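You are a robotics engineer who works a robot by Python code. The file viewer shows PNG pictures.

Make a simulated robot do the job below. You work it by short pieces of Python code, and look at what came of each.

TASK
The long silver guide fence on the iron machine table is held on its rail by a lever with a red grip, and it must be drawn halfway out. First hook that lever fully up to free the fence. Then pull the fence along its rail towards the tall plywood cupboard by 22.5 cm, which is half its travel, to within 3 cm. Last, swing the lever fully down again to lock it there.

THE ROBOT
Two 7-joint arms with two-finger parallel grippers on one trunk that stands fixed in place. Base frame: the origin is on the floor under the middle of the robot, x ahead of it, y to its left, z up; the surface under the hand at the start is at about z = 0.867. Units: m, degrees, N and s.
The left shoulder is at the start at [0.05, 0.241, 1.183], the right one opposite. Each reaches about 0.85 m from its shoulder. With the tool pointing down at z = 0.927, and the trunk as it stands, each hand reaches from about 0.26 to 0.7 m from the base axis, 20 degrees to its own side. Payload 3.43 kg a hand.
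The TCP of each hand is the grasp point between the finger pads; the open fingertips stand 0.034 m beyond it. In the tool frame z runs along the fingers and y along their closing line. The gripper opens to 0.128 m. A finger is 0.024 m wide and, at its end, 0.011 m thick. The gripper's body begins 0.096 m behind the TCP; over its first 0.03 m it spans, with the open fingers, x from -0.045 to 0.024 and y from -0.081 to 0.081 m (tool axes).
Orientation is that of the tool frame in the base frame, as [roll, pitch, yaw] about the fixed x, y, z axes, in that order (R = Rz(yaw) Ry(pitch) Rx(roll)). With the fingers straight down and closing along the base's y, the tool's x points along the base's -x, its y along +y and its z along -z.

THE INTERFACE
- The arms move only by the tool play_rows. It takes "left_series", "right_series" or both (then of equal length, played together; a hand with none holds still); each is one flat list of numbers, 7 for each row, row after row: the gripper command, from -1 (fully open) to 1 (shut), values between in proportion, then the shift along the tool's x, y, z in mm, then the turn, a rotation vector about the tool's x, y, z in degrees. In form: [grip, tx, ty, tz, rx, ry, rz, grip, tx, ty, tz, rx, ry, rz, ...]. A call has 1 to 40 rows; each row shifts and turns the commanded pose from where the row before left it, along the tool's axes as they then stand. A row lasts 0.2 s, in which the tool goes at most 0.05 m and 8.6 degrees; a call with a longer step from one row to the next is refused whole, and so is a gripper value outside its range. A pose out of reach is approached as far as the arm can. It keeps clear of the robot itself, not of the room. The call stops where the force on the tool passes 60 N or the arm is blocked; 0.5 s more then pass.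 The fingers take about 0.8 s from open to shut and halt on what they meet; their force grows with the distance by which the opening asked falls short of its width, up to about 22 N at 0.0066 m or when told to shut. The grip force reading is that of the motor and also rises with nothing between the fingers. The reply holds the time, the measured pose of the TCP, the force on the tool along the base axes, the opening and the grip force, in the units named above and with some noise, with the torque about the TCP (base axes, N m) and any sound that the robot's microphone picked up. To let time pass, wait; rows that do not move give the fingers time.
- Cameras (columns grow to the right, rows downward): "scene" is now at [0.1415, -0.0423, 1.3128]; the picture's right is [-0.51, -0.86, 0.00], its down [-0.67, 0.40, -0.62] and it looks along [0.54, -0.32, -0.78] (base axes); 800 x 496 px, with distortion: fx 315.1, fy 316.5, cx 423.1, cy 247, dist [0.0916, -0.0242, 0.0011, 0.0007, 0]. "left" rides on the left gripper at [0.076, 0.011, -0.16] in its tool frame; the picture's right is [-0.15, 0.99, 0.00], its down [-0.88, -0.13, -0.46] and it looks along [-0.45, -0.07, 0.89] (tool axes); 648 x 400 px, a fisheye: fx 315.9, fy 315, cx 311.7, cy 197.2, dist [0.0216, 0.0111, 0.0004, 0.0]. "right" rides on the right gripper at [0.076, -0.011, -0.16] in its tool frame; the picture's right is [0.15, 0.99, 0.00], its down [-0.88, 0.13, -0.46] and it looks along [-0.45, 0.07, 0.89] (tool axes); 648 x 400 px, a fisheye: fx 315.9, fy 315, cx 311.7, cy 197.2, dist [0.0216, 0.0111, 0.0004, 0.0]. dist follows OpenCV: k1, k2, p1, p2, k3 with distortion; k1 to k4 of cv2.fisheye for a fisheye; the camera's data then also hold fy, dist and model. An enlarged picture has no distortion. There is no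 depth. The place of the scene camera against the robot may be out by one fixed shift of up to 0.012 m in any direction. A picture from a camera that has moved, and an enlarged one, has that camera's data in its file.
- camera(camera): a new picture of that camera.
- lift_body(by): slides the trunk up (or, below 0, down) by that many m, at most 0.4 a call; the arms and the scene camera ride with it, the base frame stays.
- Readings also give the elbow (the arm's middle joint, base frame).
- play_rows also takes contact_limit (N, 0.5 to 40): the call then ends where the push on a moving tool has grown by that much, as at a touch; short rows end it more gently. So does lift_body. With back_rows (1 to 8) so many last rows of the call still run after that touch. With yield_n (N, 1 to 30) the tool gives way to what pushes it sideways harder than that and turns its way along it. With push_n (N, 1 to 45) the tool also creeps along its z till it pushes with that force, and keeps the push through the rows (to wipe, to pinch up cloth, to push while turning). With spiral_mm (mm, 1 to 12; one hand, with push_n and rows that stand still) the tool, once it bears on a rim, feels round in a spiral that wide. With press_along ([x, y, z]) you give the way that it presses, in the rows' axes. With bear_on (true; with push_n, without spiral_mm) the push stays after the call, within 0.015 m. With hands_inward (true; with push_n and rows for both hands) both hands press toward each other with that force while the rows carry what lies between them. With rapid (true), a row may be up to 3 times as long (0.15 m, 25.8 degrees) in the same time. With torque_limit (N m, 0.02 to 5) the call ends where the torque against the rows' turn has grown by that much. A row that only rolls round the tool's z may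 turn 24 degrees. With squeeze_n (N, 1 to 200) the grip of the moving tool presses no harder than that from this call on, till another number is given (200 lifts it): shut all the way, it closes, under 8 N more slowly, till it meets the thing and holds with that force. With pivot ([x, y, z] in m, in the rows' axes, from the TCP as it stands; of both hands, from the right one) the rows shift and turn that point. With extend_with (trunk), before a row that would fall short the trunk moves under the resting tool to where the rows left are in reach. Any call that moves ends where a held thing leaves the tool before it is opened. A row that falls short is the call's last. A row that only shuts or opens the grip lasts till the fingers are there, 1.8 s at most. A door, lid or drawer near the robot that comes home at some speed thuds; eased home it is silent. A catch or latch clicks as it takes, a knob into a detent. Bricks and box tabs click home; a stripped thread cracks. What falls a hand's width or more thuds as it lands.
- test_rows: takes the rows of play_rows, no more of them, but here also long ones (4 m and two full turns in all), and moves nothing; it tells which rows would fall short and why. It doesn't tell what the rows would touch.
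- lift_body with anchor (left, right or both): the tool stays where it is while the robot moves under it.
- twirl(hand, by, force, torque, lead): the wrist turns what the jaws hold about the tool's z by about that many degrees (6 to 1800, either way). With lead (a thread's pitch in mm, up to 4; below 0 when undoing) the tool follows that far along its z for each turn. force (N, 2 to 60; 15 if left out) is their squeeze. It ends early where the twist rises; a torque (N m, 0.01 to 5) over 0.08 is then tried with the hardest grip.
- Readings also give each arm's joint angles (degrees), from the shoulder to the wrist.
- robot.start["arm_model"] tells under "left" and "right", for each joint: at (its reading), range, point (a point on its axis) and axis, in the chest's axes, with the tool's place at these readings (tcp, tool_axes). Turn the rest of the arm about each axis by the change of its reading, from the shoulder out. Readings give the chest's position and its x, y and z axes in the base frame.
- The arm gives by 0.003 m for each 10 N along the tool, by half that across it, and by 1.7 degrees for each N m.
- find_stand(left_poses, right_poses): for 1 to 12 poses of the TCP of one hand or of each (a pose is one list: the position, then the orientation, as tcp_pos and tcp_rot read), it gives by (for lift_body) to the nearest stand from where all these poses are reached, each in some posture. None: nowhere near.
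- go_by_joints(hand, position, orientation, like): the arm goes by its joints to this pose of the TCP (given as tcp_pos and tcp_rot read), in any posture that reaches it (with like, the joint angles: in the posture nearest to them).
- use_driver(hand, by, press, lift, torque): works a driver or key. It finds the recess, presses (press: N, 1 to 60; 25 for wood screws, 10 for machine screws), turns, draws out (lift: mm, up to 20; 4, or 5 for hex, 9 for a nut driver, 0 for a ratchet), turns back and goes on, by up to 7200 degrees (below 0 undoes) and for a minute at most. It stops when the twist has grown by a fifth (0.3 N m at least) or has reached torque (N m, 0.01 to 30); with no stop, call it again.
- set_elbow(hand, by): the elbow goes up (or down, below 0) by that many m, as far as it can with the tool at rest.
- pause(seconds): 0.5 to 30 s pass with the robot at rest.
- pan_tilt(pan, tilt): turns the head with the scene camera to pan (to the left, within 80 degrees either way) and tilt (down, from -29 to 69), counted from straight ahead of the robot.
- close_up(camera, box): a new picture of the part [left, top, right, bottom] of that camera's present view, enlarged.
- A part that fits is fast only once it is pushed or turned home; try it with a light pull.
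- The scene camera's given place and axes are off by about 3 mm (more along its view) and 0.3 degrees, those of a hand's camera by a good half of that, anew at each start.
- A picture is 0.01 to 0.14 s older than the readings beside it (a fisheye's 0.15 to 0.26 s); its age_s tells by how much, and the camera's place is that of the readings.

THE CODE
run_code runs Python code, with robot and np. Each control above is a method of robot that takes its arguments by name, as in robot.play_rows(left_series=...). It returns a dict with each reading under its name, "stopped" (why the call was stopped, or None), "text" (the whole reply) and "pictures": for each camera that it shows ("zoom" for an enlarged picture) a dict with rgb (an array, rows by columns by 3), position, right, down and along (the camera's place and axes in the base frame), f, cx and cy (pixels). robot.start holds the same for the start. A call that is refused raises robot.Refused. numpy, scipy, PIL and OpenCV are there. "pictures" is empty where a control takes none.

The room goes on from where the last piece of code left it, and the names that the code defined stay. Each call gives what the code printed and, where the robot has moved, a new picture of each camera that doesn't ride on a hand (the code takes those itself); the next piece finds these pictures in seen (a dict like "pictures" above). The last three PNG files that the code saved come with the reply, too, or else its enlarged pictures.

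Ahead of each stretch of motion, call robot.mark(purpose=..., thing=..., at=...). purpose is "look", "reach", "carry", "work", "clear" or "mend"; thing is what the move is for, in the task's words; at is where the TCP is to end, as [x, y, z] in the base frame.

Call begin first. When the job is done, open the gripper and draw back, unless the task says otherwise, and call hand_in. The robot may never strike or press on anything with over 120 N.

Request:
begin()

```text
The code runs in /workdir/runs/start0.
time: 0.0
left_tcp_pos: [0.5017, 0.0825, 1.097]
left_tcp_rot: [-180.0, 0.0, -179.9]
left_force: [0.2, 0.3, 0.9]
left_ft_torque: [0.01, -0.02, 0.03]
left_opening: 0.128
left_grip_force: 0.2
left_joint angles: [118.3, 18.2, -105.5, 77.3, -62.7, 90.5, -124.4]
left_elbow: [0.319, 0.3209, 1.3209]
right_tcp_pos: [0.4447, -0.4191, 1.0766]
right_tcp_rot: [-180.0, 0.0, 179.9]
right_force: [-0.2, -1.0, 0.3]
right_ft_torque: [0.01, -0.01, 0.02]
right_opening: 0.128
right_grip_force: 0.0
right_joint angles: [-31.7, 121.8, 33.4, 92.4, 116.5, -86.5, 19.2]
right_elbow: [0.1549, -0.4979, 1.3185]
trunk travel left (down, up): [-0.355, 0.046]
chest position: [0.0009, -0.0004, 1.1835]
chest axes: [[1.0, -0.0002, 0.0], [0.0002, 1.0, 0.0], [0.0, 0.0, 1.0]]
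head pan, tilt: [-30.6, 51.5]
at 0 s; pictures: scene
```

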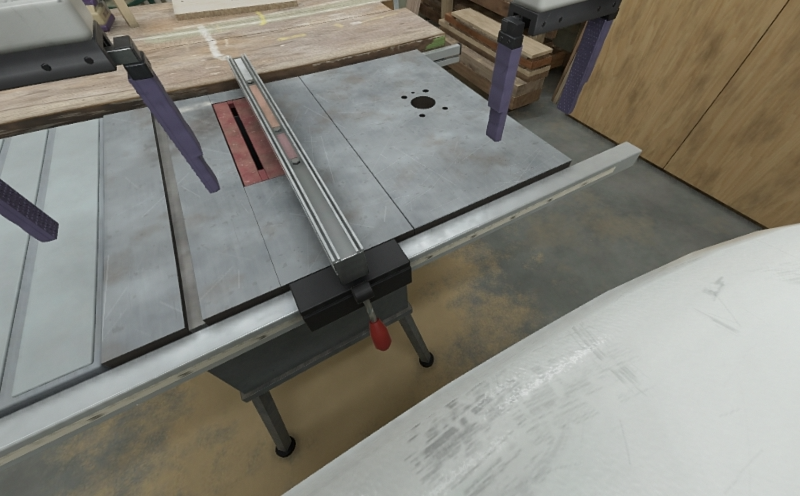

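```python
from PIL import Image
print({k:v for k,v in robot.start.items() if k not in('pictures','text')})
s=robot.start['pictures']['scene']
print({k:v for k,v in s.items() if k!='rgb'})
def save(p,n): Image.fromarray(np.asarray(p['rgb']).astype('uint8')).save(n)
r=robot.close_up(camera='scene',box=[280,220,440,370]); z0=r['pictures']['zoom']; save(z0,'z0.png')
print({k:v for k,v in z0.items() if k!='rgb'}, z0['rgb'].shape)
l0=robot.camera(camera='left')['pictures']['left']; save(l0,'l0.png')
r0=robot.camera(camera='right')['pictures']['right']; save(r0,'r0.png')
print({k:v for k,v in l0.items() if k!='rgb'})
print({k:v for k,v in r0.items() if k!='rgb'})
```

```text
{'stopped': None, 'time': 0.0, 'left_tcp_pos': [0.5017, 0.0825, 1.097], 'left_tcp_rot': [-180.0, 0.0, -179.9], 'left_force': [0.2, 0.3, 0.9], 'left_ft_torque': [0.01, -0.02, 0.03], 'left_opening': 0.128, 'left_grip_force': 0.2, 'left_joint angles': [118.3, 18.2, -105.5, 77.3, -62.7, 90.5, -124.4], 'left_elbow': [0.319, 0.3209, 1.3209], 'right_tcp_pos': [0.4447, -0.4191, 1.0766], 'right_tcp_rot': [-180.0, 0.0, 179.9], 'right_force': [-0.2, -1.0, 0.3], 'right_ft_torque': [0.01, -0.01, 0.02], 'right_opening': 0.128, 'right_grip_force': 0.0, 'right_joint angles': [-31.7, 121.8, 33.4, 92.4, 116.5, -86.5, 19.2], 'right_elbow': [0.1549, -0.4979, 1.3185], 'trunk travel left (down, up)': [-0.355, 0.046], 'chest position': [0.0009, -0.0004, 1.1835], 'chest axes': [[1.0, -0.0002, 0.0], [0.0002, 1.0, 0.0], [0.0, 0.0, 1.0]], 'head pan, tilt': [-30.6, 51.5], 'arm_model': {'left': {'at': [118.27, 18.24, -105.49, 77.32, -62.7, 90.46, -124.42], 'range': [[-66.0, 170.0], [-23.0, 147.0], [-147.0, 147.0], [2.0, 144.0], [-164.0, 164.0], [-115.0, 115.0], [-172.0, 172.0]], 'point': [[0.05, 0.1768, 0.0], [0.05, 0.2412, 0.0], [0.1278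, 0.2703, 0.0418], [0.3171, 0.3199, 0.1376], [0.3861, 0.2509, 0.1476], [0.5016, 0.0828, 0.1494], [0.5016, 0.0827, 0.0944]], 'axis': [[0.0, -1.0, 0.0], [-0.4737, 0.0, 0.8807], [-0.8364, -0.3131, -0.4498], [0.3828, 0.2536, -0.8883], [-0.5662, 0.8242, -0.0087], [0.8243, 0.5662, 0.0006], [-0.0008, 0.0002, 1.0]], 'slides': [False, False, False, False, False, False, False], 'tcp': [0.5018, 0.0827, -0.0866], 'tool_axes': [[-1.0, -0.0012, -0.0008], [-0.0012, 1.0, -0.0002], [0.0008, -0.0002, -1.0]]}, 'right': {'at': [-31.74, 121.79, 33.41, 92.45, 116.5, -86.53, 19.15], 'range': [[-66.0, 170.0], [-23.0, 147.0], [-147.0, 147.0], [2.0, 144.0], [-164.0, 164.0], [-115.0, 115.0], [-172.0, 172.0]], 'point': [[0.05, -0.1767, 0.0], [0.05, -0.2411, 0.0], [0.0758, -0.3202, 0.0417], [0.155, -0.4988, 0.1381], [0.252, -0.4843, 0.1412], [0.4444, -0.4177, 0.1289], [0.4444, -0.4177, 0.0739]], 'axis': [[0.0, -1.0, 0.0], [-0.8504, 0.0, 0.5261], [0.2772, -0.85, 0.448], [-0.095, 0.4397, 0.8931], [0.9434, 0.3262, -0.0602], [0.3268, -0.9451, 0.0004], [0.0004, -0.0003, -1.0]], 'slides': [False, False, False, False, False, False, False], 'tcp': [0.4445, -0.4178, -0.1071], 'tool_axes': [[-1.0, 0.0013, -0.0004], [0.0013, 1.0, -0.0003], [0.0004, -0.0003, -1.0]]}}}
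{'position': array([ 0.1415, -0.0423,  1.3128]), 'right': array([-0.51  , -0.8602,  0.    ]), 'down': array([-0.673 ,  0.399 , -0.6229]), 'along': array([ 0.5358, -0.3176, -0.7823]), 'f': 315.1, 'cx': 423.1, 'cy': 247.0, 'fy': 316.5, 'dist': array([ 0.0916, -0.0242,  0.0011,  0.0007,  0.    ]), 'model': 'radial', 'age_s': 0.033}
{'position': array([ 0.1415, -0.0423,  1.3128]), 'right': array([-0.51  , -0.8602,  0.    ]), 'down': array([-0.673 ,  0.399 , -0.6229]), 'along': array([ 0.5358, -0.3176, -0.7823]), 'f': 1065.8, 'cx': 609.4, 'cy': 90.8, 'age_s': 0.033} (499, 800, 3)
{'position': array([0.4268, 0.095 , 1.2554]), 'right': array([ 1.452e-01,  9.894e-01, -9.000e-04]), 'down': array([ 0.8802, -0.1288,  0.4568]), 'along': array([ 0.4518, -0.067 , -0.8896]), 'f': 315.9, 'cx': 311.7, 'cy': 197.2, 'fy': 315.0, 'dist': array([0.0216, 0.0111, 0.0004, 0.    ]), 'model': 'fisheye', 'age_s': 0.185}
{'position': array([ 0.3682, -0.4288,  1.2364]), 'right': array([-0.1461,  0.9893,  0.001 ]), 'down': array([0.8807, 0.1296, 0.4554]), 'along': array([ 0.4504,  0.0674, -0.8903]), 'f': 315.9, 'cx': 311.7, 'cy': 197.2, 'fy': 315.0, 'dist': array([0.0216, 0.0111, 0.0004, 0.    ]), 'model': 'fisheye', 'age_s': 0.243}
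at 0 s; pictures: z0.png, l0.png, r0.png
```

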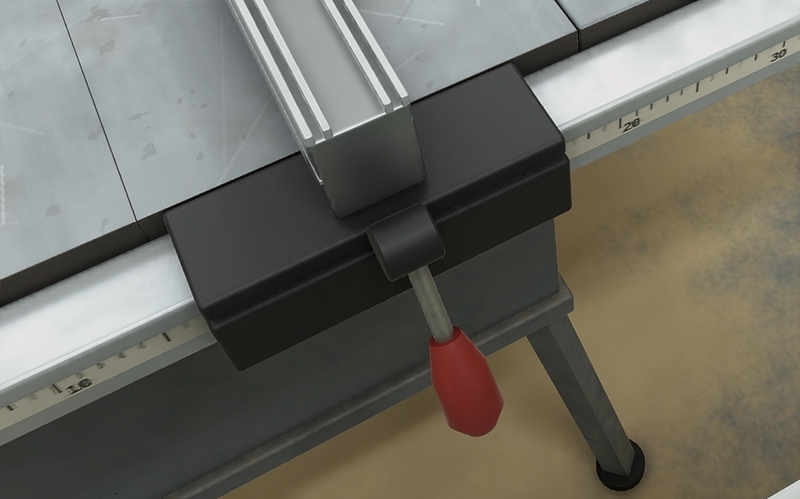

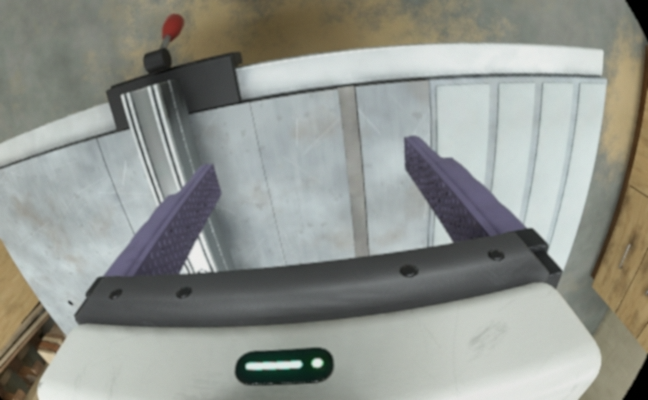

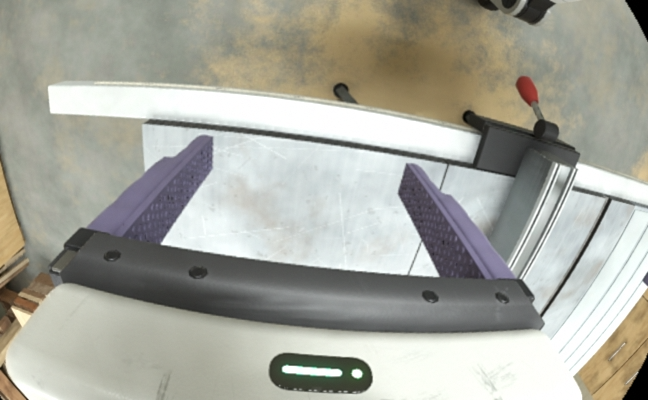

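```python
import cv2
zl=robot.close_up(camera='left',box=[90,0,270,135])['pictures']['zoom']; save(zl,'zl.png')
zr=robot.close_up(camera='right',box=[450,60,620,190])['pictures']['zoom']; save(zr,'zr.png')
for z in (zl,zr): print({k:v for k,v in z.items() if k!='rgb'}, z['rgb'].shape)
def ray(p,u,v):
    f=p['f'];fy=p.get('fy',f)
    K=np.array([[f,0,p['cx']],[0,fy,p['cy']],[0,0,1.]])
    pt=np.array([[[u,v]]],float)
    m=p.get('model')
    if m=='fisheye': x,y=cv2.fisheye.undistortPoints(pt,K,np.array(p['dist'],float))[0,0]
    elif m=='radial': x,y=cv2.undistortPointsIter(pt,K,np.array(p['dist'],float),None,None,(3,100,1e-9))[0,0]
    else: x,y=(u-p['cx'])/f,(v-p['cy'])/fy
    d=np.array(p['along'])+x*np.array(p['right'])+y*np.array(p['down'])
    return np.array(p['position'],float),d/np.linalg.norm(d)
def tri(*obs):
    A=np.zeros((3,3));b=np.zeros(3);rs=[ray(*o) for o in obs]
    for o,d in rs:
        M=np.eye(3)-np.outer(d,d);A+=M;b+=M@o
    X=np.linalg.solve(A,b)
    return X,[round(float(np.linalg.norm(np.cross(X-o,d)))*1000,1) for o,d in rs]
def onz(p,u,v,z):
    o,d=ray(p,u,v);return o+d*(z-o[2])/d[2]
def proj(p,X):
    X=np.atleast_2d(X)-np.array(p['position'])
    c=np.stack([X@np.array(p['right']),X@np.array(p['down']),X@np.array(p['along'])],1)
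    f=p['f'];fy=p.get('fy',f)
    K=np.array([[f,0,p['cx']],[0,fy,p['cy']],[0,0,1.]])
    m=p.get('model')
    if m=='fisheye': return cv2.fisheye.projectPoints(c[:,None,:],np.zeros(3),np.zeros(3),K,np.array(p['dist'],float))[0][:,0]
    return cv2.projectPoints(c,np.zeros(3),np.zeros(3),K,np.array(p['dist'],float) if m=='radial' else np.zeros(5))[0][:,0]
np.set_printoptions(precision=4,suppress=True)
```

```text
{'position': array([0.4268, 0.095 , 1.2554]), 'right': array([ 1.452e-01,  9.894e-01, -9.000e-04]), 'down': array([ 0.8802, -0.1288,  0.4568]), 'along': array([ 0.4518, -0.067 , -0.8896]), 'f': 773.1, 'cx': 751.8, 'cy': 736.9, 'age_s': 0.185} (648, 648, 3)
{'position': array([ 0.3682, -0.4288,  1.2364]), 'right': array([-0.1461,  0.9893,  0.001 ]), 'down': array([0.8807, 0.1296, 0.4554]), 'along': array([ 0.4504,  0.0674, -0.8903]), 'f': 611.2, 'cx': -284.7, 'cy': 539.3, 'age_s': 0.243} (648, 648, 3)
at 0 s; pictures: zl.png, zr.png
```

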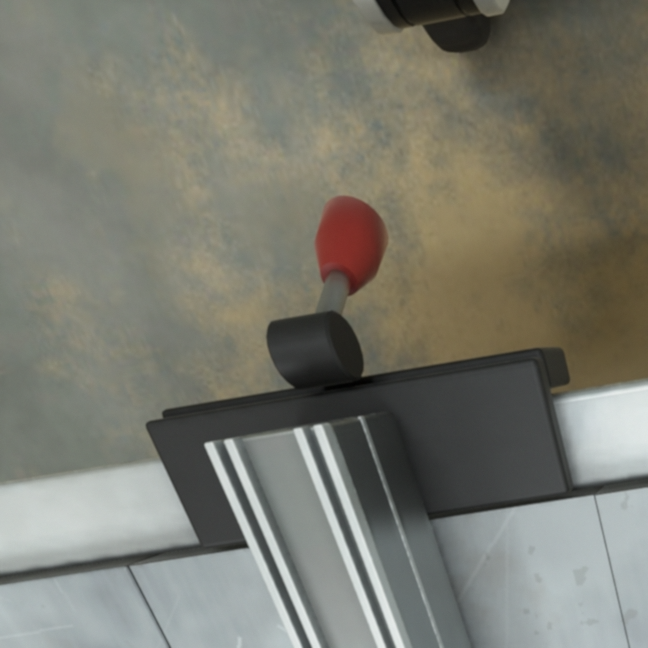

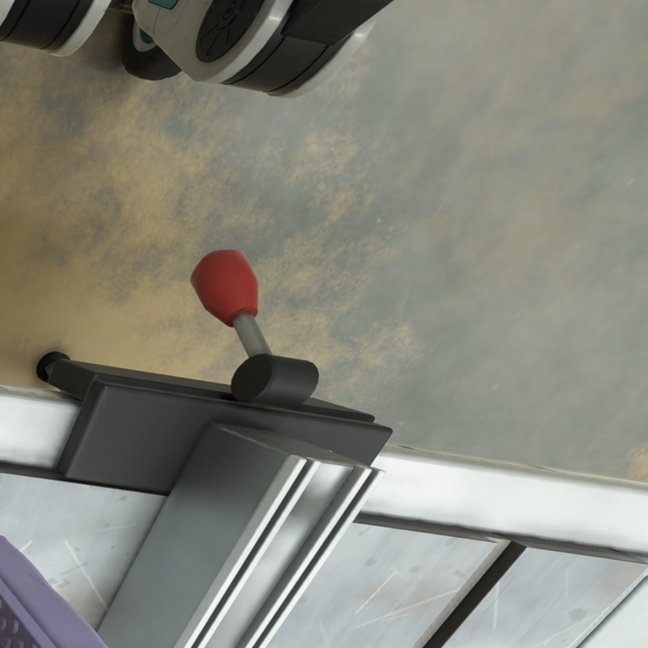

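```python
def redc(p):
    a=p['rgb'].astype(float);m=(a[...,0]>1.7*a[...,1])&(a[...,0]>1.7*a[...,2])&(a[...,0]>70)
    n,lab,st,c=cv2.connectedComponentsWithStats(m.astype('uint8'))
    i=1+np.argmax(st[1:,4]);return c[i],st[i],lab==i
cs=[redc(p)[0] for p in (z0,zl,zr)];print(cs)
print('knob',tri(*[(p,*c) for p,c in zip((z0,zl,zr),cs)]))
print('neck',tri((z0,444,337),(zl,338,277),(zr,243,318)))
print('hub',tri((z0,406,242),(zl,315,350),(zr,275,381)))
print('carr top near left',tri((z0,202,311),(zl,541,351),(zr,391,430)))
print('carr top near right',tri((z0,565,142),(zl,147,424),(zr,95,379)))
print('carr top far right',tri((z0,511,62),(zl,200,545),(zr,59,471)))
print('carr top far left',tri((z0,164,213),(zl,569,491)))
print('fence top near left',tri((z0,305,144),(zl,329,424),(zr,382,471)))
print('fence top near right',tri((z0,409,100),(zl,206,443),(zr,290,456)))
```

```text
[array([464.4669, 385.1881]), array([349.3261, 241.1707]), array([226.3889, 284.4897])]
knob (array([ 0.3567, -0.0927,  0.8104]), [5.8, 0.8, 5.2])
neck (array([ 0.3735, -0.0924,  0.8357]), [5.1, 0.9, 4.5])
hub (array([ 0.4033, -0.0927,  0.8807]), [5.0, 0.5, 4.8])
carr top near left (array([0.4198, 0.0012, 0.8744]), [5.6, 2.4, 4.2])
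carr top near right (array([ 0.4206, -0.1882,  0.8694]), [7.1, 0.4, 6.8])
carr top far right (array([ 0.4779, -0.1877,  0.873 ]), [7.9, 1.6, 6.6])
carr top far left (array([0.476 , 0.0019, 0.8871]), [0.6, 0.6])
fence top near left (array([ 0.4322, -0.0678,  0.9408]), [4.8, 0.7, 4.3])
fence top near right (array([ 0.4322, -0.1172,  0.9393]), [5.7, 1.3, 5.0])
at 0 s; pictures: none, as the robot has not moved
```

```python
from scipy.optimize import least_squares
pts={'knob':[tuple(c) for c in cs],'neck':[(444,337),(338,277),(243,318)],'hub':[(406,242),(315,350),(275,381)],
'cnl':[(202,311),(541,351),(391,430)],'cnr':[(565,142),(147,424),(95,379)],'cfr':[(511,62),(200,545),(59,471)],
'fnl':[(305,144),(329,424),(382,471)],'fnr':[(409,100),(206,443),(290,456)]}
for k,v in pts.items(): print(k,tri((zl,*v[1]),(zr,*v[2])))
def sh(p,d):
    q=dict(p);q['position']=np.array(p['position'])+d;return q
def res(d):
    out=[]
    for k,v in pts.items():
        obs=[(sh(z0,d),*v[0]),(zl,*v[1]),(zr,*v[2])]
        X,_=tri(*obs)
        for o in obs:
            oo,dd=ray(*o);out+=list(np.cross(X-oo,dd))
    return np.r_[np.array(out)/0.0015,d/0.007]
ds=least_squares(res,np.zeros(3)).x;print(ds)
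P={}
for k,v in pts.items():
    P[k],e=tri((sh(z0,ds),*v[0]),(zl,*v[1]),(zr,*v[2]));print(k,P[k],e)
S=sh(s,ds)
for uv in [(102,364),(187,328),(290,284),(413,229),(571,160),(417,50),(103,116)]: print(uv,onz(S,*uv,0.867))
for uv in [(231,59),(244,56)]: print(uv,onz(S,*uv,P['fnl'][2]))
z1=robot.close_up(camera='scene',box=[335,270,415,360])['pictures']['zoom'];save(z1,'z1.png')
z2=robot.close_up(camera='scene',box=[390,120,660,280])['pictures']['zoom'];save(z2,'z2.png')
z3=robot.close_up(camera='scene',box=[190,40,390,290])['pictures']['zoom'];save(z3,'z3.png')
```

```text
knob (array([ 0.354 , -0.0945,  0.8068]), [1.3, 1.3])
neck (array([ 0.3713, -0.0942,  0.8328]), [1.1, 1.1])
hub (array([ 0.4013, -0.0945,  0.8779]), [1.6, 1.6])
cnl (array([0.4176, 0.001 , 0.8698]), [0.2, 0.2])
cnr (array([ 0.4179, -0.1909,  0.8657]), [2.4, 2.4])
cfr (array([ 0.4753, -0.1906,  0.8687]), [1.5, 1.5])
fnl (array([ 0.4305, -0.0693,  0.9378]), [1.1, 1.1])
fnr (array([ 0.4301, -0.1199,  0.9365]), [1.1, 1.1])
[-0.0095 -0.004  -0.0017]
knob [ 0.3539 -0.0943  0.8065] [0.3, 1.5, 1.2]
neck [ 0.3708 -0.0941  0.8319] [1.0, 1.6, 0.8]
hub [ 0.4009 -0.0946  0.8772] [0.9, 2.0, 1.4]
cnl [0.4178 0.0001 0.8704] [1.2, 1.1, 0.1]
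cnr [ 0.4183 -0.1905  0.8663] [1.0, 2.0, 2.9]
cfr [ 0.4759 -0.1901  0.87  ] [2.0, 0.7, 2.7]
fnl [ 0.4303 -0.0697  0.9375] [0.8, 1.3, 1.0]
fnr [ 0.4301 -0.1194  0.9362] [0.6, 1.3, 1.0]
(102, 364) [0.484  0.2393 0.867 ]
(187, 328) [0.4824 0.1426 0.867 ]
(290, 284) [ 0.4808 -0.0016  0.867 ]
(413, 229) [ 0.4831 -0.2323  0.867 ]
(571, 160) [ 0.4808 -0.6379  0.867 ]
(417, 50) [ 1.1763 -0.6411  0.867 ]
(103, 116) [1.187  0.2385 0.867 ]
(231, 59) [ 1.1905 -0.084   0.9375]
(244, 56) [ 1.1948 -0.1173  0.9375]
at 0 s; pictures: z1.png, z2.png, z3.png
```

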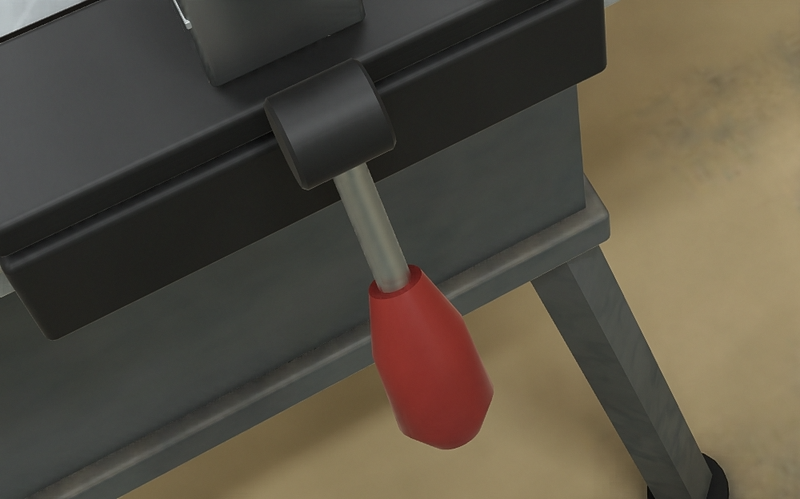

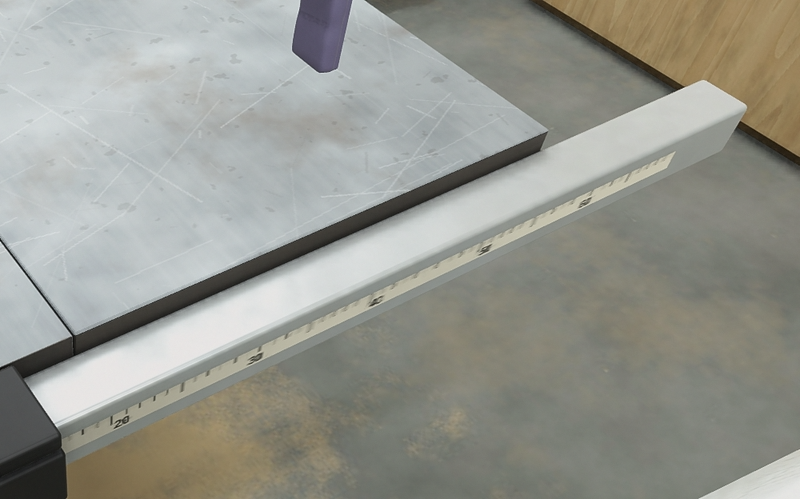

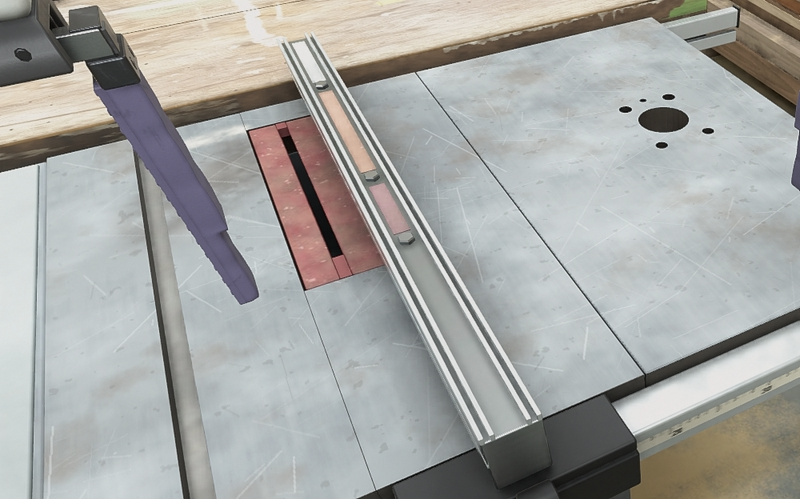

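```python
from scipy.spatial.transform import Rotation as Rot, Slerp
H=np.array([0.401,-0.0944,0.8772])
def ldir(a): a=np.radians(a);return np.array([-np.cos(a),0,np.sin(a)])
def overlay(p,name,H,a):
    im=np.ascontiguousarray(p['rgb']).copy()
    def pl(X,c):
        uv=proj(p,np.array(X));cv2.polylines(im,[np.round(uv*8).astype(np.int32)],False,c,1,cv2.LINE_AA,3)
    t=np.linspace(0,2*np.pi,40)
    for dy in(-0.017,0.017): pl([H+[0.017*np.cos(x),dy,0.017*np.sin(x)] for x in t],(0,255,0))
    d=ldir(a);n=ldir(a+90)
    pl([H,H+d*0.12],(255,255,0))
    for r,q in((0.054,0.009),(0.075,0.0135),(0.098,0.016),(0.113,0.010)): pl([H+d*r+q*(n*np.cos(x)+np.array([0,1,0])*np.sin(x)) for x in t],(0,255,255))
    Image.fromarray(im).save(name)
overlay(sh(z1,ds),'o1.png',H,-56.4);overlay(zl,'o2.png',H,-56.4);overlay(zr,'o3.png',H,-56.4)
def Rt(t): # fingers down, leaning forward by t degrees, closing along y
    t=np.radians(t);z=np.array([np.sin(t),0,-np.cos(t)]);y=np.array([0,1.,0]);return np.stack([np.cross(y,z),y,z],1)
def pose(r,h='right'): return np.array(r[h+'_tcp_pos']),Rot.from_euler('xyz',r[h+'_tcp_rot'],degrees=True).as_matrix()
def G(o): return float(np.clip(1-2*o/0.128,-1,1))
def rows(p,R,way):
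    out=[]
    for q,Q,g in way:
        out+=[g,*(R.T@(q-p)*1000),*Rot.from_matrix(R.T@Q).as_rotvec(degrees=True)];p,R=np.array(q),Q
    return [float(x) for x in out]
def show(r,h='right'):
    print('t',r['time'],'stopped',r['stopped']);print({k[len(h)+1:]:v for k,v in r.items() if k.startswith(h)})
    print({k:v for k,v in r.items() if not k.startswith(('left','right')) and k not in('text','pictures','time','stopped','chest axes')})
p0,R0=pose(robot.start)
for t0 in (15,25,35):
    way=[(H+ldir(-56.4)*0.09-Rt(t0)[:,2]*0.1,Rt(t0),0),(H+ldir(-56.4)*0.09,Rt(t0),0)]
    for a in(-30,0,30,50): way.append((H+ldir(a)*0.09,Rt(t0-(a+56.4)*0.5),0))
    way+=[(np.array([0.47,-0.0944,1.0]),Rt(0),0),(np.array([0.47,-0.0944,0.92]),Rt(0),0),(np.array([0.47,-0.3194,0.92]),Rt(0),0)]
    for a in(30,0,-30,-56.4): way.append((H+[0,-0.225,0]+ldir(a)*0.09,Rt(t0-(a+56.4)*0.5),0))
    print(t0,robot.test_rows(right_series=rows(p0,R0,way))['text'])
```

```text
15 right hand would fall short: row 1, 2, 3, 4, 5, 6, 7, 8, 9 (row 1: joint 1, 2 at its end (1 is at the shoulder); short by 0.042 m and 2.0 degrees; another posture of the arm reaches the last pose; with extend_with the robot looks for a place from which the rows are in reach)
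25 right hand would fall short: row 1, 2, 3, 4, 5, 6, 7, 8, 9 (row 1: joint 4 at its end (1 is at the shoulder); short by 0.086 m and 6.0 degrees; another posture of the arm reaches the last pose; with extend_with the robot looks for a place from which the rows are in reach)
35 right hand would fall short: row 1, 2, 3, 4, 5, 6, 7, 8, 9 (row 1: joint 4 at its end (1 is at the shoulder); short by 0.17 m and 15.0 degrees; another posture of the arm reaches the last pose; with extend_with the robot looks for a place from which the rows are in reach)
at 0 s; pictures: scene, o1.png, o2.png, o3.png
```

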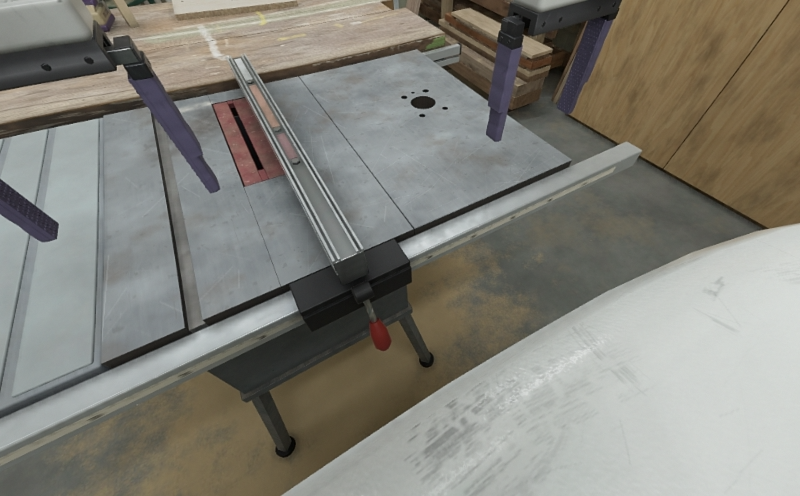

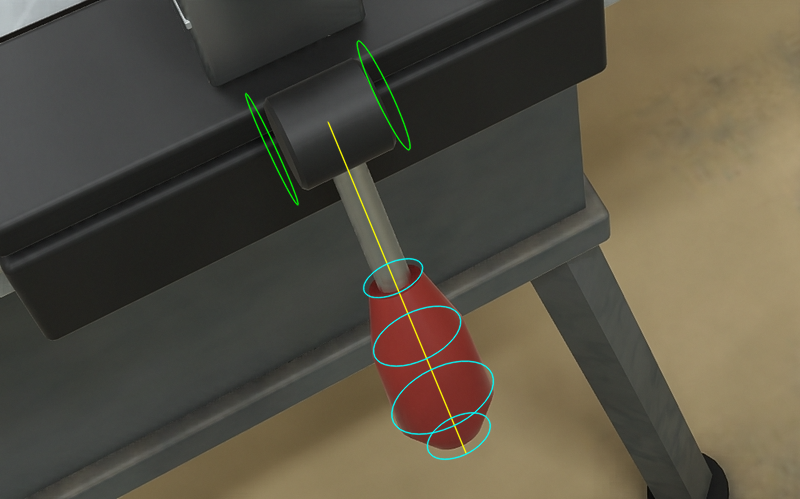

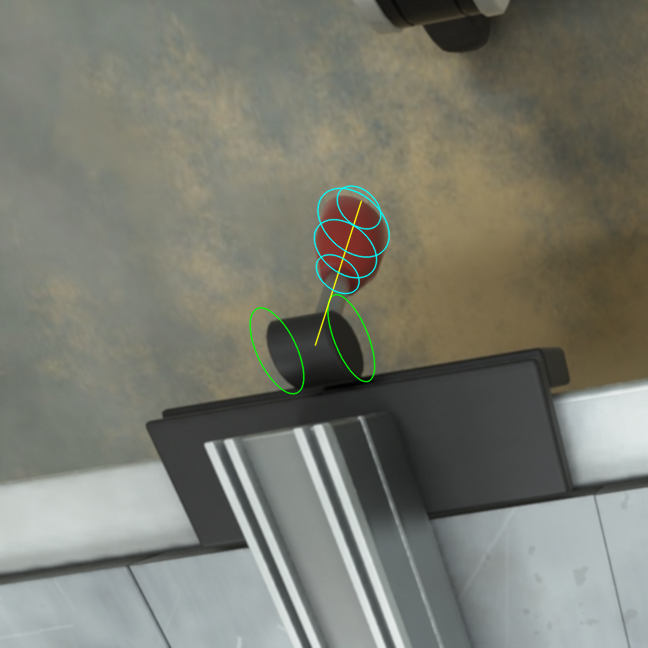

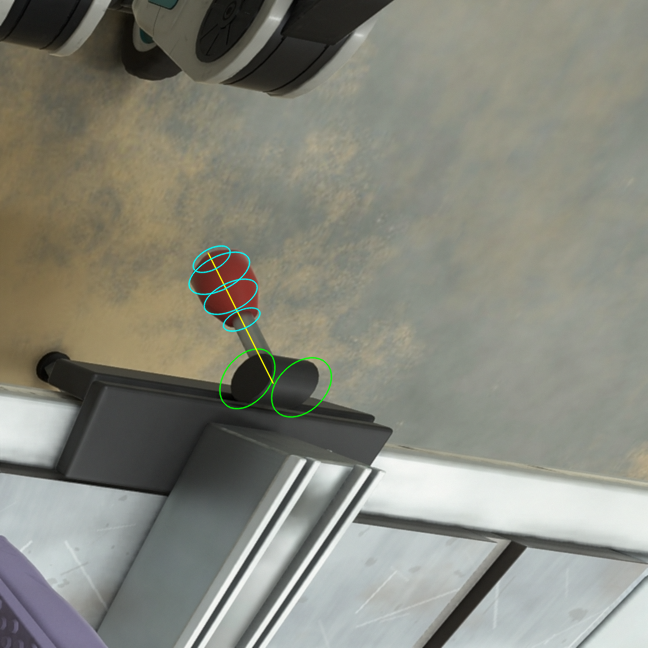

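```python
AM=robot.start['arm_model']
def fk(q,h='right',chest=np.array([0.0009,-0.0004,1.1835])):
    m=AM[h];T=np.eye(4);pts=[]
    for i in range(7):
        pt=np.array(m['point'][i]);ax=np.array(m['axis'][i]);ax=ax/np.linalg.norm(ax)
        pts.append(T[:3,:3]@pt+T[:3,3]+chest)
        R=Rot.from_rotvec(ax*np.radians(q[i]-m['at'][i])).as_matrix()
        A=np.eye(4);A[:3,:3]=R;A[:3,3]=pt-R@pt;T=T@A
    return T[:3,:3]@np.array(m['tcp'])+T[:3,3]+chest,T[:3,:3]@np.array(m['tool_axes']).T,np.array(pts)
def ik(p,R,q0,h='right',w=0.0005):
    lo,hi=np.array(AM[h]['range']).T
    def f(q):
        a,B,_=fk(q,h);return np.r_[(a-p)*100,Rot.from_matrix(B@R.T).as_rotvec()*30,(q-q0)*w]
    r=least_squares(f,np.clip(q0,lo+.1,hi-.1),bounds=(lo,hi));return r.x,np.linalg.norm(r.fun[:6])
rng=np.random.default_rng(0)
K0=H+ldir(-56.4)*0.092
lo,hi=np.array(AM['right']['range']).T
for t in(0,10,20):
    print('t',t)
    for i in range(10):
        q0=np.array(robot.start['right_joint angles']) if i==0 else rng.uniform(lo,hi)
        q,e=ik(K0,Rt(t),q0)
        if e<0.05 or i==0: print(np.round(q),round(e,2),fk(q)[2][3])
for t0 in (0,5,10):
    way=[(np.array([0.36,-0.0944,0.96]),Rt(0),0),(K0,Rt(t0),0)]
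    for a in(-30,0,30,50): way.append((H+ldir(a)*0.09,Rt(t0-(a+56.4)*0.3),0))
    way+=[(np.array([0.47,-0.0944,1.0]),Rt(0),0),(np.array([0.47,-0.0944,0.92]),Rt(0),0),(np.array([0.47,-0.3194,0.92]),Rt(0),0)]
    for a in(30,0,-30,-56.4): way.append((H+[0,-0.225,0]+ldir(a)*0.09,Rt(t0-(a+56.4)*0.3),0))
    print(t0,robot.test_rows(right_series=rows(p0,R0,way))['text'])
```

```text
t 0
[-66. 147.  40. 126.  85. -42.  87.] 7.95 [ 0.301  -0.3996  1.2781]
[ 113.    5. -147.  114.   95.  -32.   94.] 0.0 [ 0.3423 -0.2557  1.2902]
[  60.   32.  -85.  114. -118.   90.  -99.] 0.0 [ 0.2881 -0.3884  1.0469]
[  95.   23. -125.  114. -100.   58.  -87.] 0.0 [ 0.3421 -0.3488  1.1966]
[  27.   19.  -49.  114.   36. -115.   60.] 0.0 [ 0.1986 -0.3287  0.9245]
t 10
[-66. 147.  39. 131.  67. -43. 102.] 7.89 [ 0.301  -0.3999  1.2778]
[  -1.  -12.  -24.  122.  -17. -114.   15.] 0.0 [ 0.0615 -0.1718  0.8809]
[ 45.  31. -75. 121.  43. -98.  80.] 0.0 [ 0.2498 -0.3866  0.994 ]
[ 56.  33. -86. 121.  48. -91.  87.] 0.0 [ 0.2769 -0.3933  1.0338]
[  39.   29.  -68.  121.   38. -102.   75.] 0.0 [ 0.2309 -0.3778  0.9701]
[  -6.  -23.  -18.  122.  -28. -110.    2.] 0.0 [ 0.0401 -0.1148  0.9001]
t 20
[-66. 147.  37. 136.  50. -47. 115.] 8.48 [ 0.3009 -0.4003  1.2773]
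[ 111.    0. -147.  127.   48.  -47.  143.] 0.0 [ 0.3468 -0.233   1.2776]
[  68.   32. -104.  127. -141.   86.  -78.] 0.0 [ 0.3021 -0.3886  1.0751]
[   4.   10.  -40.  127.   -3. -108.   40.] 0.0 [ 0.0859 -0.2837  0.8777]
[  -1.    4.  -36.  127.   -9. -107.   32.] 0.0 [ 0.0628 -0.2542  0.8733]
[-16. -23. -21. 127. -31. -96.   2.] 0.0 [-0.0074 -0.1138  0.9064]
0 right hand would fall short: row 1, 2, 3, 4, 5, 6, 7, 8, 9 (row 1: joint 1, 2 at its end (1 is at the shoulder); short by 0.021 m and 0.0 degrees; another posture of the arm reaches the last pose; with extend_with the robot looks for a place from which the rows are in reach)
5 right hand would fall short: row 1, 2, 3, 4, 5, 6, 7, 8, 9 (row 1: joint 1, 2 at its end (1 is at the shoulder); short by 0.021 m and 0.0 degrees; another posture of the arm reaches the last pose; with extend_with the robot looks for a place from which the rows are in reach)
10 right hand would fall short: row 1, 2, 3, 4, 5, 6, 7, 8, 9 (row 1: joint 1, 2 at its end (1 is at the shoulder); short by 0.021 m and 0.0 degrees; another posture of the arm reaches the last pose; with extend_with the robot looks for a place from which the rows are in reach)
at 0 s; pictures: scene
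```

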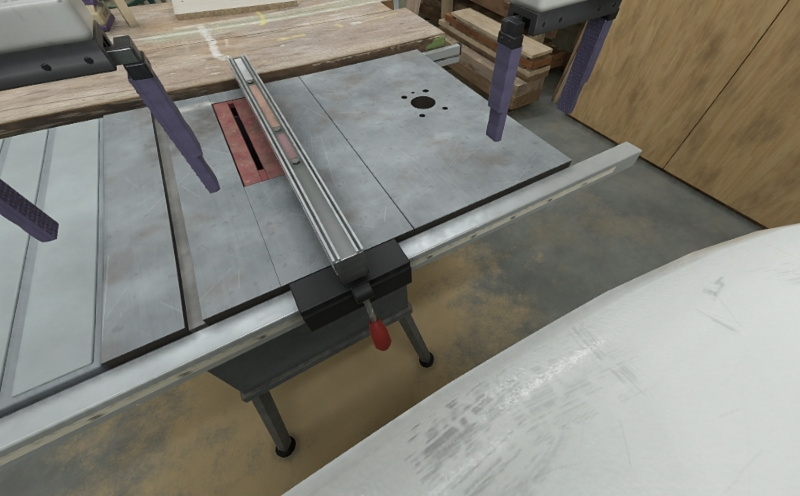

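```python
qs=np.array(robot.start['right_joint angles'])
for tgt,t in (([0.36,-0.11,0.99],5),([0.37,-0.16,1.02],5),([0.35,-0.0944,0.95],8)):
  for seed in ([78,30,-105,114,70,-75,92],[60,35,-85,114,60,-90,80]):
    q,e=ik(np.array(tgt),Rt(t),np.array(seed,float));print(tgt,np.round(q,1),round(e,3),fk(q)[2][3])
    for u in np.linspace(0,1,7):
        a,B,pp=fk(qs+(q-qs)*u);print('   ',a,B[:,2].round(2),pp[3].round(2))
def E(R): return [float(x) for x in Rot.from_matrix(R).as_euler('xyz',degrees=True)]
ps=[(K0,Rt(10)),(H+ldir(0)*.092,Rt(0)),(H+ldir(40)*.092,Rt(0)),([0.44,-0.0944,0.985],Rt(0)),([0.47,-0.0944,0.925],Rt(0)),([0.47,-0.3194,0.925],Rt(0)),(H+[0,-.225,0]+ldir(0)*.092,Rt(0)),(K0+[0,-.225,0],Rt(10))]
print(robot.find_stand(right_poses=[[*map(float,p),*E(R)] for p,R in ps])['text'])
q=np.array([78,30,-105,114,70,-75,92.])
for p,R in ps:
    q,e=ik(np.array(p),R,q);print(np.round(q),round(e,3),fk(q)[2][3])
print('cupboard foot',onz(S,570,113,0),onz(S,760,222,0))
```

```text
[0.36, -0.11, 0.99] [ 97.6  36.3 -89.4 124.4  93.  -90.6  88.1] 0.0 [ 0.3101 -0.4091  1.2185]
    [ 0.4457 -0.4184  1.0768] [ 0. -0. -1.] [ 0.16 -0.5   1.32]
    [ 0.392  -0.4729  1.0469] [ 0.03  0.1  -0.99] [ 0.09 -0.54  1.28]
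    [ 0.3713 -0.4425  0.9924] [ 0.03  0.27 -0.96] [ 0.07 -0.55  1.2 ]
    [ 0.3819 -0.349   0.9592] [-0.01  0.4  -0.92] [ 0.1  -0.54  1.14]
    [ 0.3903 -0.2344  0.9628] [-0.07  0.42 -0.91] [ 0.18 -0.52  1.11]
    [ 0.3769 -0.1441  0.9805] [-0.07  0.27 -0.96] [ 0.26 -0.47  1.14]
    [ 0.36 -0.11  0.99] [ 0.09  0.   -1.  ] [ 0.31 -0.41  1.22]
[0.36, -0.11, 0.99] [  79.    33.5  -69.9  124.4   85.  -106.6   87.8] 0.0 [ 0.3161 -0.3971  1.1389]
    [ 0.4457 -0.4184  1.0768] [ 0. -0. -1.] [ 0.16 -0.5   1.32]
    [ 0.3859 -0.4738  1.0435] [-0.01  0.08 -1.  ] [ 0.09 -0.54  1.27]
    [ 0.3551 -0.4522  0.9871] [-0.05  0.22 -0.98] [ 0.07 -0.55  1.2 ]
    [ 0.3575 -0.3731  0.9468] [-0.09  0.32 -0.94] [ 0.1  -0.54  1.12]
    [ 0.3698 -0.2692  0.9421] [-0.14  0.33 -0.94] [ 0.16 -0.51  1.08]
    [ 0.3705 -0.1737  0.9633] [-0.1   0.21 -0.97] [ 0.25 -0.46  1.09]
    [ 0.36 -0.11  0.99] [ 0.09  0.   -1.  ] [ 0.32 -0.4   1.14]
[0.37, -0.16, 1.02] [100.5  45.9 -86.7 124.9  97.3 -93.8  79.3] 0.0 [ 0.2768 -0.4503  1.2265]
    [ 0.4457 -0.4184  1.0768] [ 0. -0. -1.] [ 0.16 -0.5   1.32]
    [ 0.3929 -0.4711  1.0586] [ 0.03  0.08 -1.  ] [ 0.09 -0.53  1.28]
    [ 0.3691 -0.4501  1.0148] [ 0.04  0.23 -0.97] [ 0.06 -0.55  1.22]
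    [ 0.376  -0.3733  0.9853] [ 0.02  0.36 -0.93] [ 0.09 -0.55  1.16]
    [ 0.3863 -0.2754  0.9867] [-0.03  0.38 -0.92] [ 0.15 -0.53  1.13]
    [ 0.3812 -0.1947  1.0042] [-0.03  0.26 -0.97] [ 0.23 -0.5   1.16]
    [ 0.37 -0.16  1.02] [ 0.09  0.   -1.  ] [ 0.28 -0.45  1.23]
[0.37, -0.16, 1.02] [  81.8   42.6  -65.8  124.9   90.5 -107.9   80.3] 0.0 [ 0.2901 -0.438   1.1571]
    [ 0.4457 -0.4184  1.0768] [ 0. -0. -1.] [ 0.16 -0.5   1.32]
    [ 0.3887 -0.4701  1.0559] [-0.    0.07 -1.  ] [ 0.09 -0.53  1.28]
    [ 0.3577 -0.4555  1.0119] [-0.02  0.19 -0.98] [ 0.07 -0.55  1.21]
    [ 0.3575 -0.3907  0.9782] [-0.06  0.3  -0.95] [ 0.09 -0.55  1.15]
    [ 0.3695 -0.3022  0.9734] [-0.09  0.31 -0.95] [ 0.15 -0.53  1.11]
    [ 0.3745 -0.2183  0.9925] [-0.06  0.2  -0.98] [ 0.22 -0.49  1.11]
    [ 0.37 -0.16  1.02] [ 0.09  0.   -1.  ] [ 0.29 -0.44  1.16]
[0.35, -0.0944, 0.95] [ 94.   33.2 -94.  127.8  83.6 -87.2  94.9] 0.0 [ 0.3207 -0.3945  1.2012]
    [ 0.4457 -0.4184  1.0768] [ 0. -0. -1.] [ 0.16 -0.5   1.32]
    [ 0.3897 -0.4766  1.0358] [ 0.02  0.08 -1.  ] [ 0.09 -0.54  1.27]
    [ 0.3673 -0.4434  0.9705] [ 0.01  0.24 -0.97] [ 0.07 -0.55  1.2 ]
    [ 0.3771 -0.3428  0.9297] [-0.02  0.36 -0.93] [ 0.11 -0.54  1.13]
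    [ 0.3841 -0.221   0.929 ] [-0.07  0.37 -0.93] [ 0.18 -0.51  1.1 ]
    [ 0.3683 -0.1271  0.944 ] [-0.04  0.24 -0.97] [ 0.26 -0.46  1.12]
    [ 0.35   -0.0944  0.95  ] [ 0.14  0.   -0.99] [ 0.32 -0.39  1.2 ]
[0.35, -0.0944, 0.95] [  74.1   31.4  -74.2  127.8   75.3 -104.3   91.7] 0.0 [ 0.3165 -0.3867  1.1136]
    [ 0.4457 -0.4184  1.0768] [ 0. -0. -1.] [ 0.16 -0.5   1.32]
    [ 0.3825 -0.4782  1.0323] [-0.03  0.06 -1.  ] [ 0.09 -0.54  1.27]
    [ 0.3479 -0.4562  0.9653] [-0.08  0.18 -0.98] [ 0.07 -0.55  1.19]
    [ 0.3479 -0.373   0.9162] [-0.12  0.27 -0.96] [ 0.1  -0.54  1.12]
    [ 0.3596 -0.2637  0.9055] [-0.15  0.26 -0.95] [ 0.16 -0.51  1.07]
    [ 0.3608 -0.1629  0.924 ] [-0.07  0.16 -0.98] [ 0.25 -0.45  1.07]
    [ 0.35   -0.0944  0.95  ] [ 0.14  0.   -0.99] [ 0.32 -0.39  1.11]
by: 0.0
[  77.   31. -108.  121.   57.  -76.   98.] 0.0 [ 0.3194 -0.3829  1.1169]
[ 84.  33. -99. 128.  78. -83.  96.] 0.0 [ 0.3209 -0.3921  1.1534]
[ 91.  33. -93. 125.  89. -88.  92.] 0.0 [ 0.3212 -0.3946  1.1854]
[ 95.  29. -89. 101.  95. -92.  73.] 0.0 [ 0.3309 -0.3742  1.2065]
[ 89.  27. -93.  94.  89. -87.  67.] 0.0 [ 0.3366 -0.3633  1.1778]
[ 89.  59. -93.  99.  89. -86.  40.] 0.0 [ 0.228  -0.4967  1.1804]
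[ 83.  81. -99. 133.  78. -79.  54.] 0.0 [ 0.1186 -0.5445  1.1722]
[  73.   76. -104.  127.   58.  -63.   60.] 0.0 [ 0.1393 -0.5376  1.1511]
cupboard foot [ 1.5822 -2.2158 -0.    ] [ 0.2681 -2.1984  0.    ]
at 0 s; pictures: scene
```

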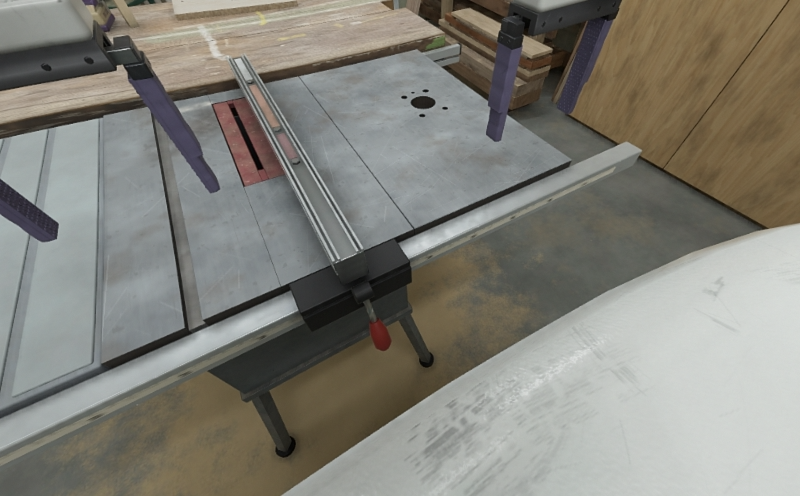

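```python
a=robot.close_up(camera='left',box=[540,130,648,370])['pictures']['zoom'];save(a,'a.png')
b=robot.close_up(camera='right',box=[540,260,648,400])['pictures']['zoom'];save(b,'b.png')
c=robot.close_up(camera='scene',box=[480,0,800,240])['pictures']['zoom'];save(c,'c.png')
```

```text
at 0 s; pictures: a.png, b.png, c.png
```

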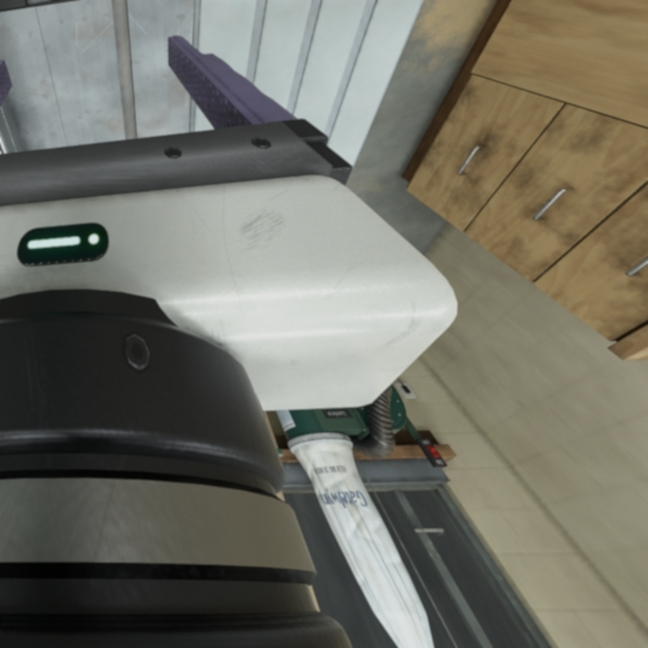

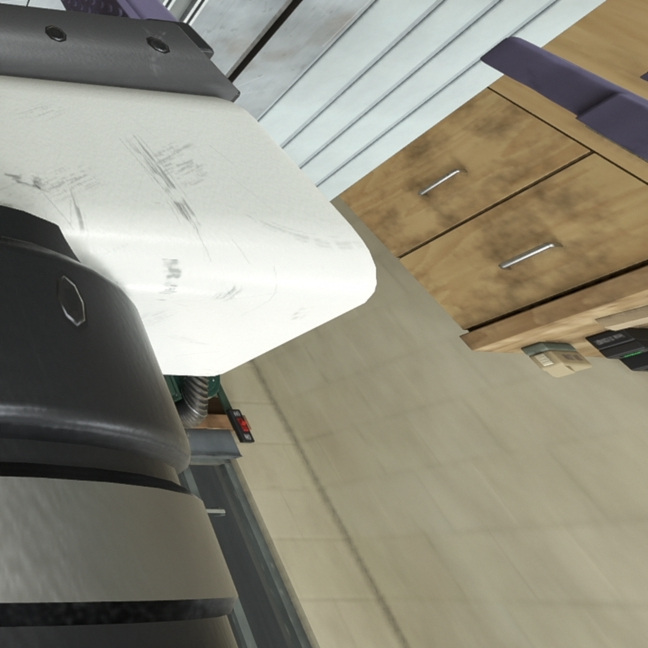

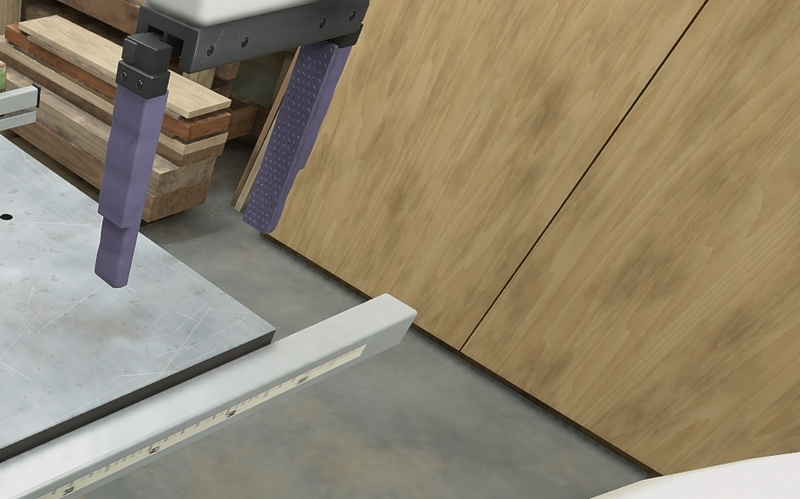

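```python
robot.mark(purpose='reach',thing='lever with the red grip',at=[float(x) for x in K0])
tg=np.array([0.348,-0.105,0.985]);q,e=ik(tg,Rt(4),np.array([90,35,-90,126,87,-88,90.]));print(q,e)
r=robot.go_by_joints(hand='right',position=[float(x) for x in tg],orientation=E(Rt(4)),like=[float(x) for x in q]);show(r)
r1=robot.camera(camera='right')['pictures']['right'];save(r1,'r1.png')
print(proj(r1,np.array([H,K0])))
```

```text
[ 94.6142  35.3814 -87.0299 125.6496  92.3431 -92.4111  90.3295] 5.928352678591337e-06
t 4.7 stopped None
{'tcp_pos': [0.3486, -0.105, 0.9849], 'tcp_rot': [-179.8, 3.9, -180.0], 'force': [-0.6, 0.6, -0.6], 'ft_torque': [-0.04, -0.03, 0.0], 'opening': 0.128, 'grip_force': 0.0, 'joint angles': [92.0, 35.1, -84.9, 125.4, 91.0, -94.4, 90.2], 'elbow': [0.3143, -0.403, 1.1984]}
{'trunk travel left (down, up)': [-0.355, 0.046], 'chest position': [0.0004, 0.001, 1.1862], 'head pan, tilt': [-30.6, 51.5]}
[[313.3987 182.9612]
 [320.8586 109.6473]]
at 5 s; pictures: scene, r1.png
```

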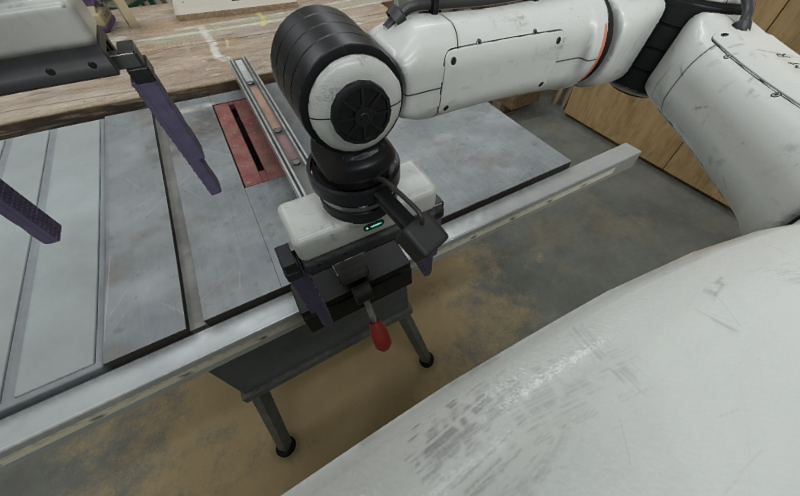

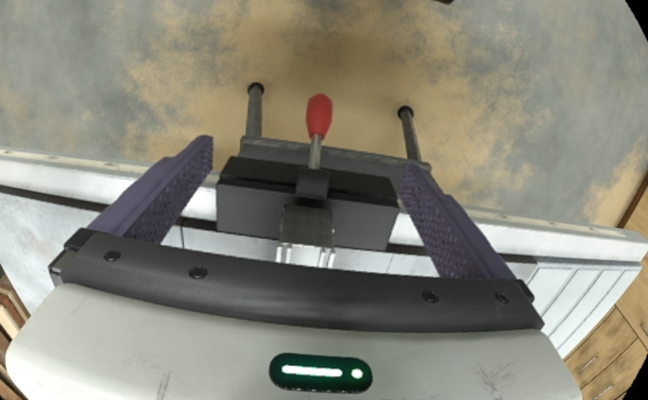

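```python
zr1=robot.close_up(camera='right',box=[250,80,380,210])['pictures']['zoom']
overlay(zr1,'o1.png',H,-56.4)
c1=redc(zr1)[0];print(tri((sh(z0,ds),*cs[0]),(zl,*cs[1]),(zr,*cs[2]),(zr1,*c1)))
p1,R1=pose(r)
for t0,k in ((10,.15),(15,.3),(20,.4),(25,.5)):
    way=[(K0-Rt(t0)[:,2]*0.07,Rt(t0),0),(K0,Rt(t0),0)]
    for a in(-30,0,30): way.append((H+ldir(a)*0.092,Rt(t0-(a+56.4)*k),0.5))
    way+=[(np.array([0.36,-0.0944,0.985]),Rt(0),-.2),(np.array([0.45,-0.0944,0.985]),Rt(5),-.2),(np.array([0.47,-0.0944,0.925]),Rt(5),-.2),(np.array([0.47,-0.3194,0.925]),Rt(5),0)]
    for a in(30,0,-30,-56.4): way.append((H+[0,-0.225,0]+ldir(a)*0.092,Rt(t0-(a+56.4)*k),0))
    print(t0,robot.test_rows(right_series=rows(p1,R1,way))['text'])
```

```text
(array([ 0.3542, -0.0947,  0.8067]), [0.8, 1.2, 1.5, 1.1])
10 every row is in reach
15 every row is in reach
20 every row is in reach
25 every row is in reach
at 5 s; pictures: scene, o1.png
```

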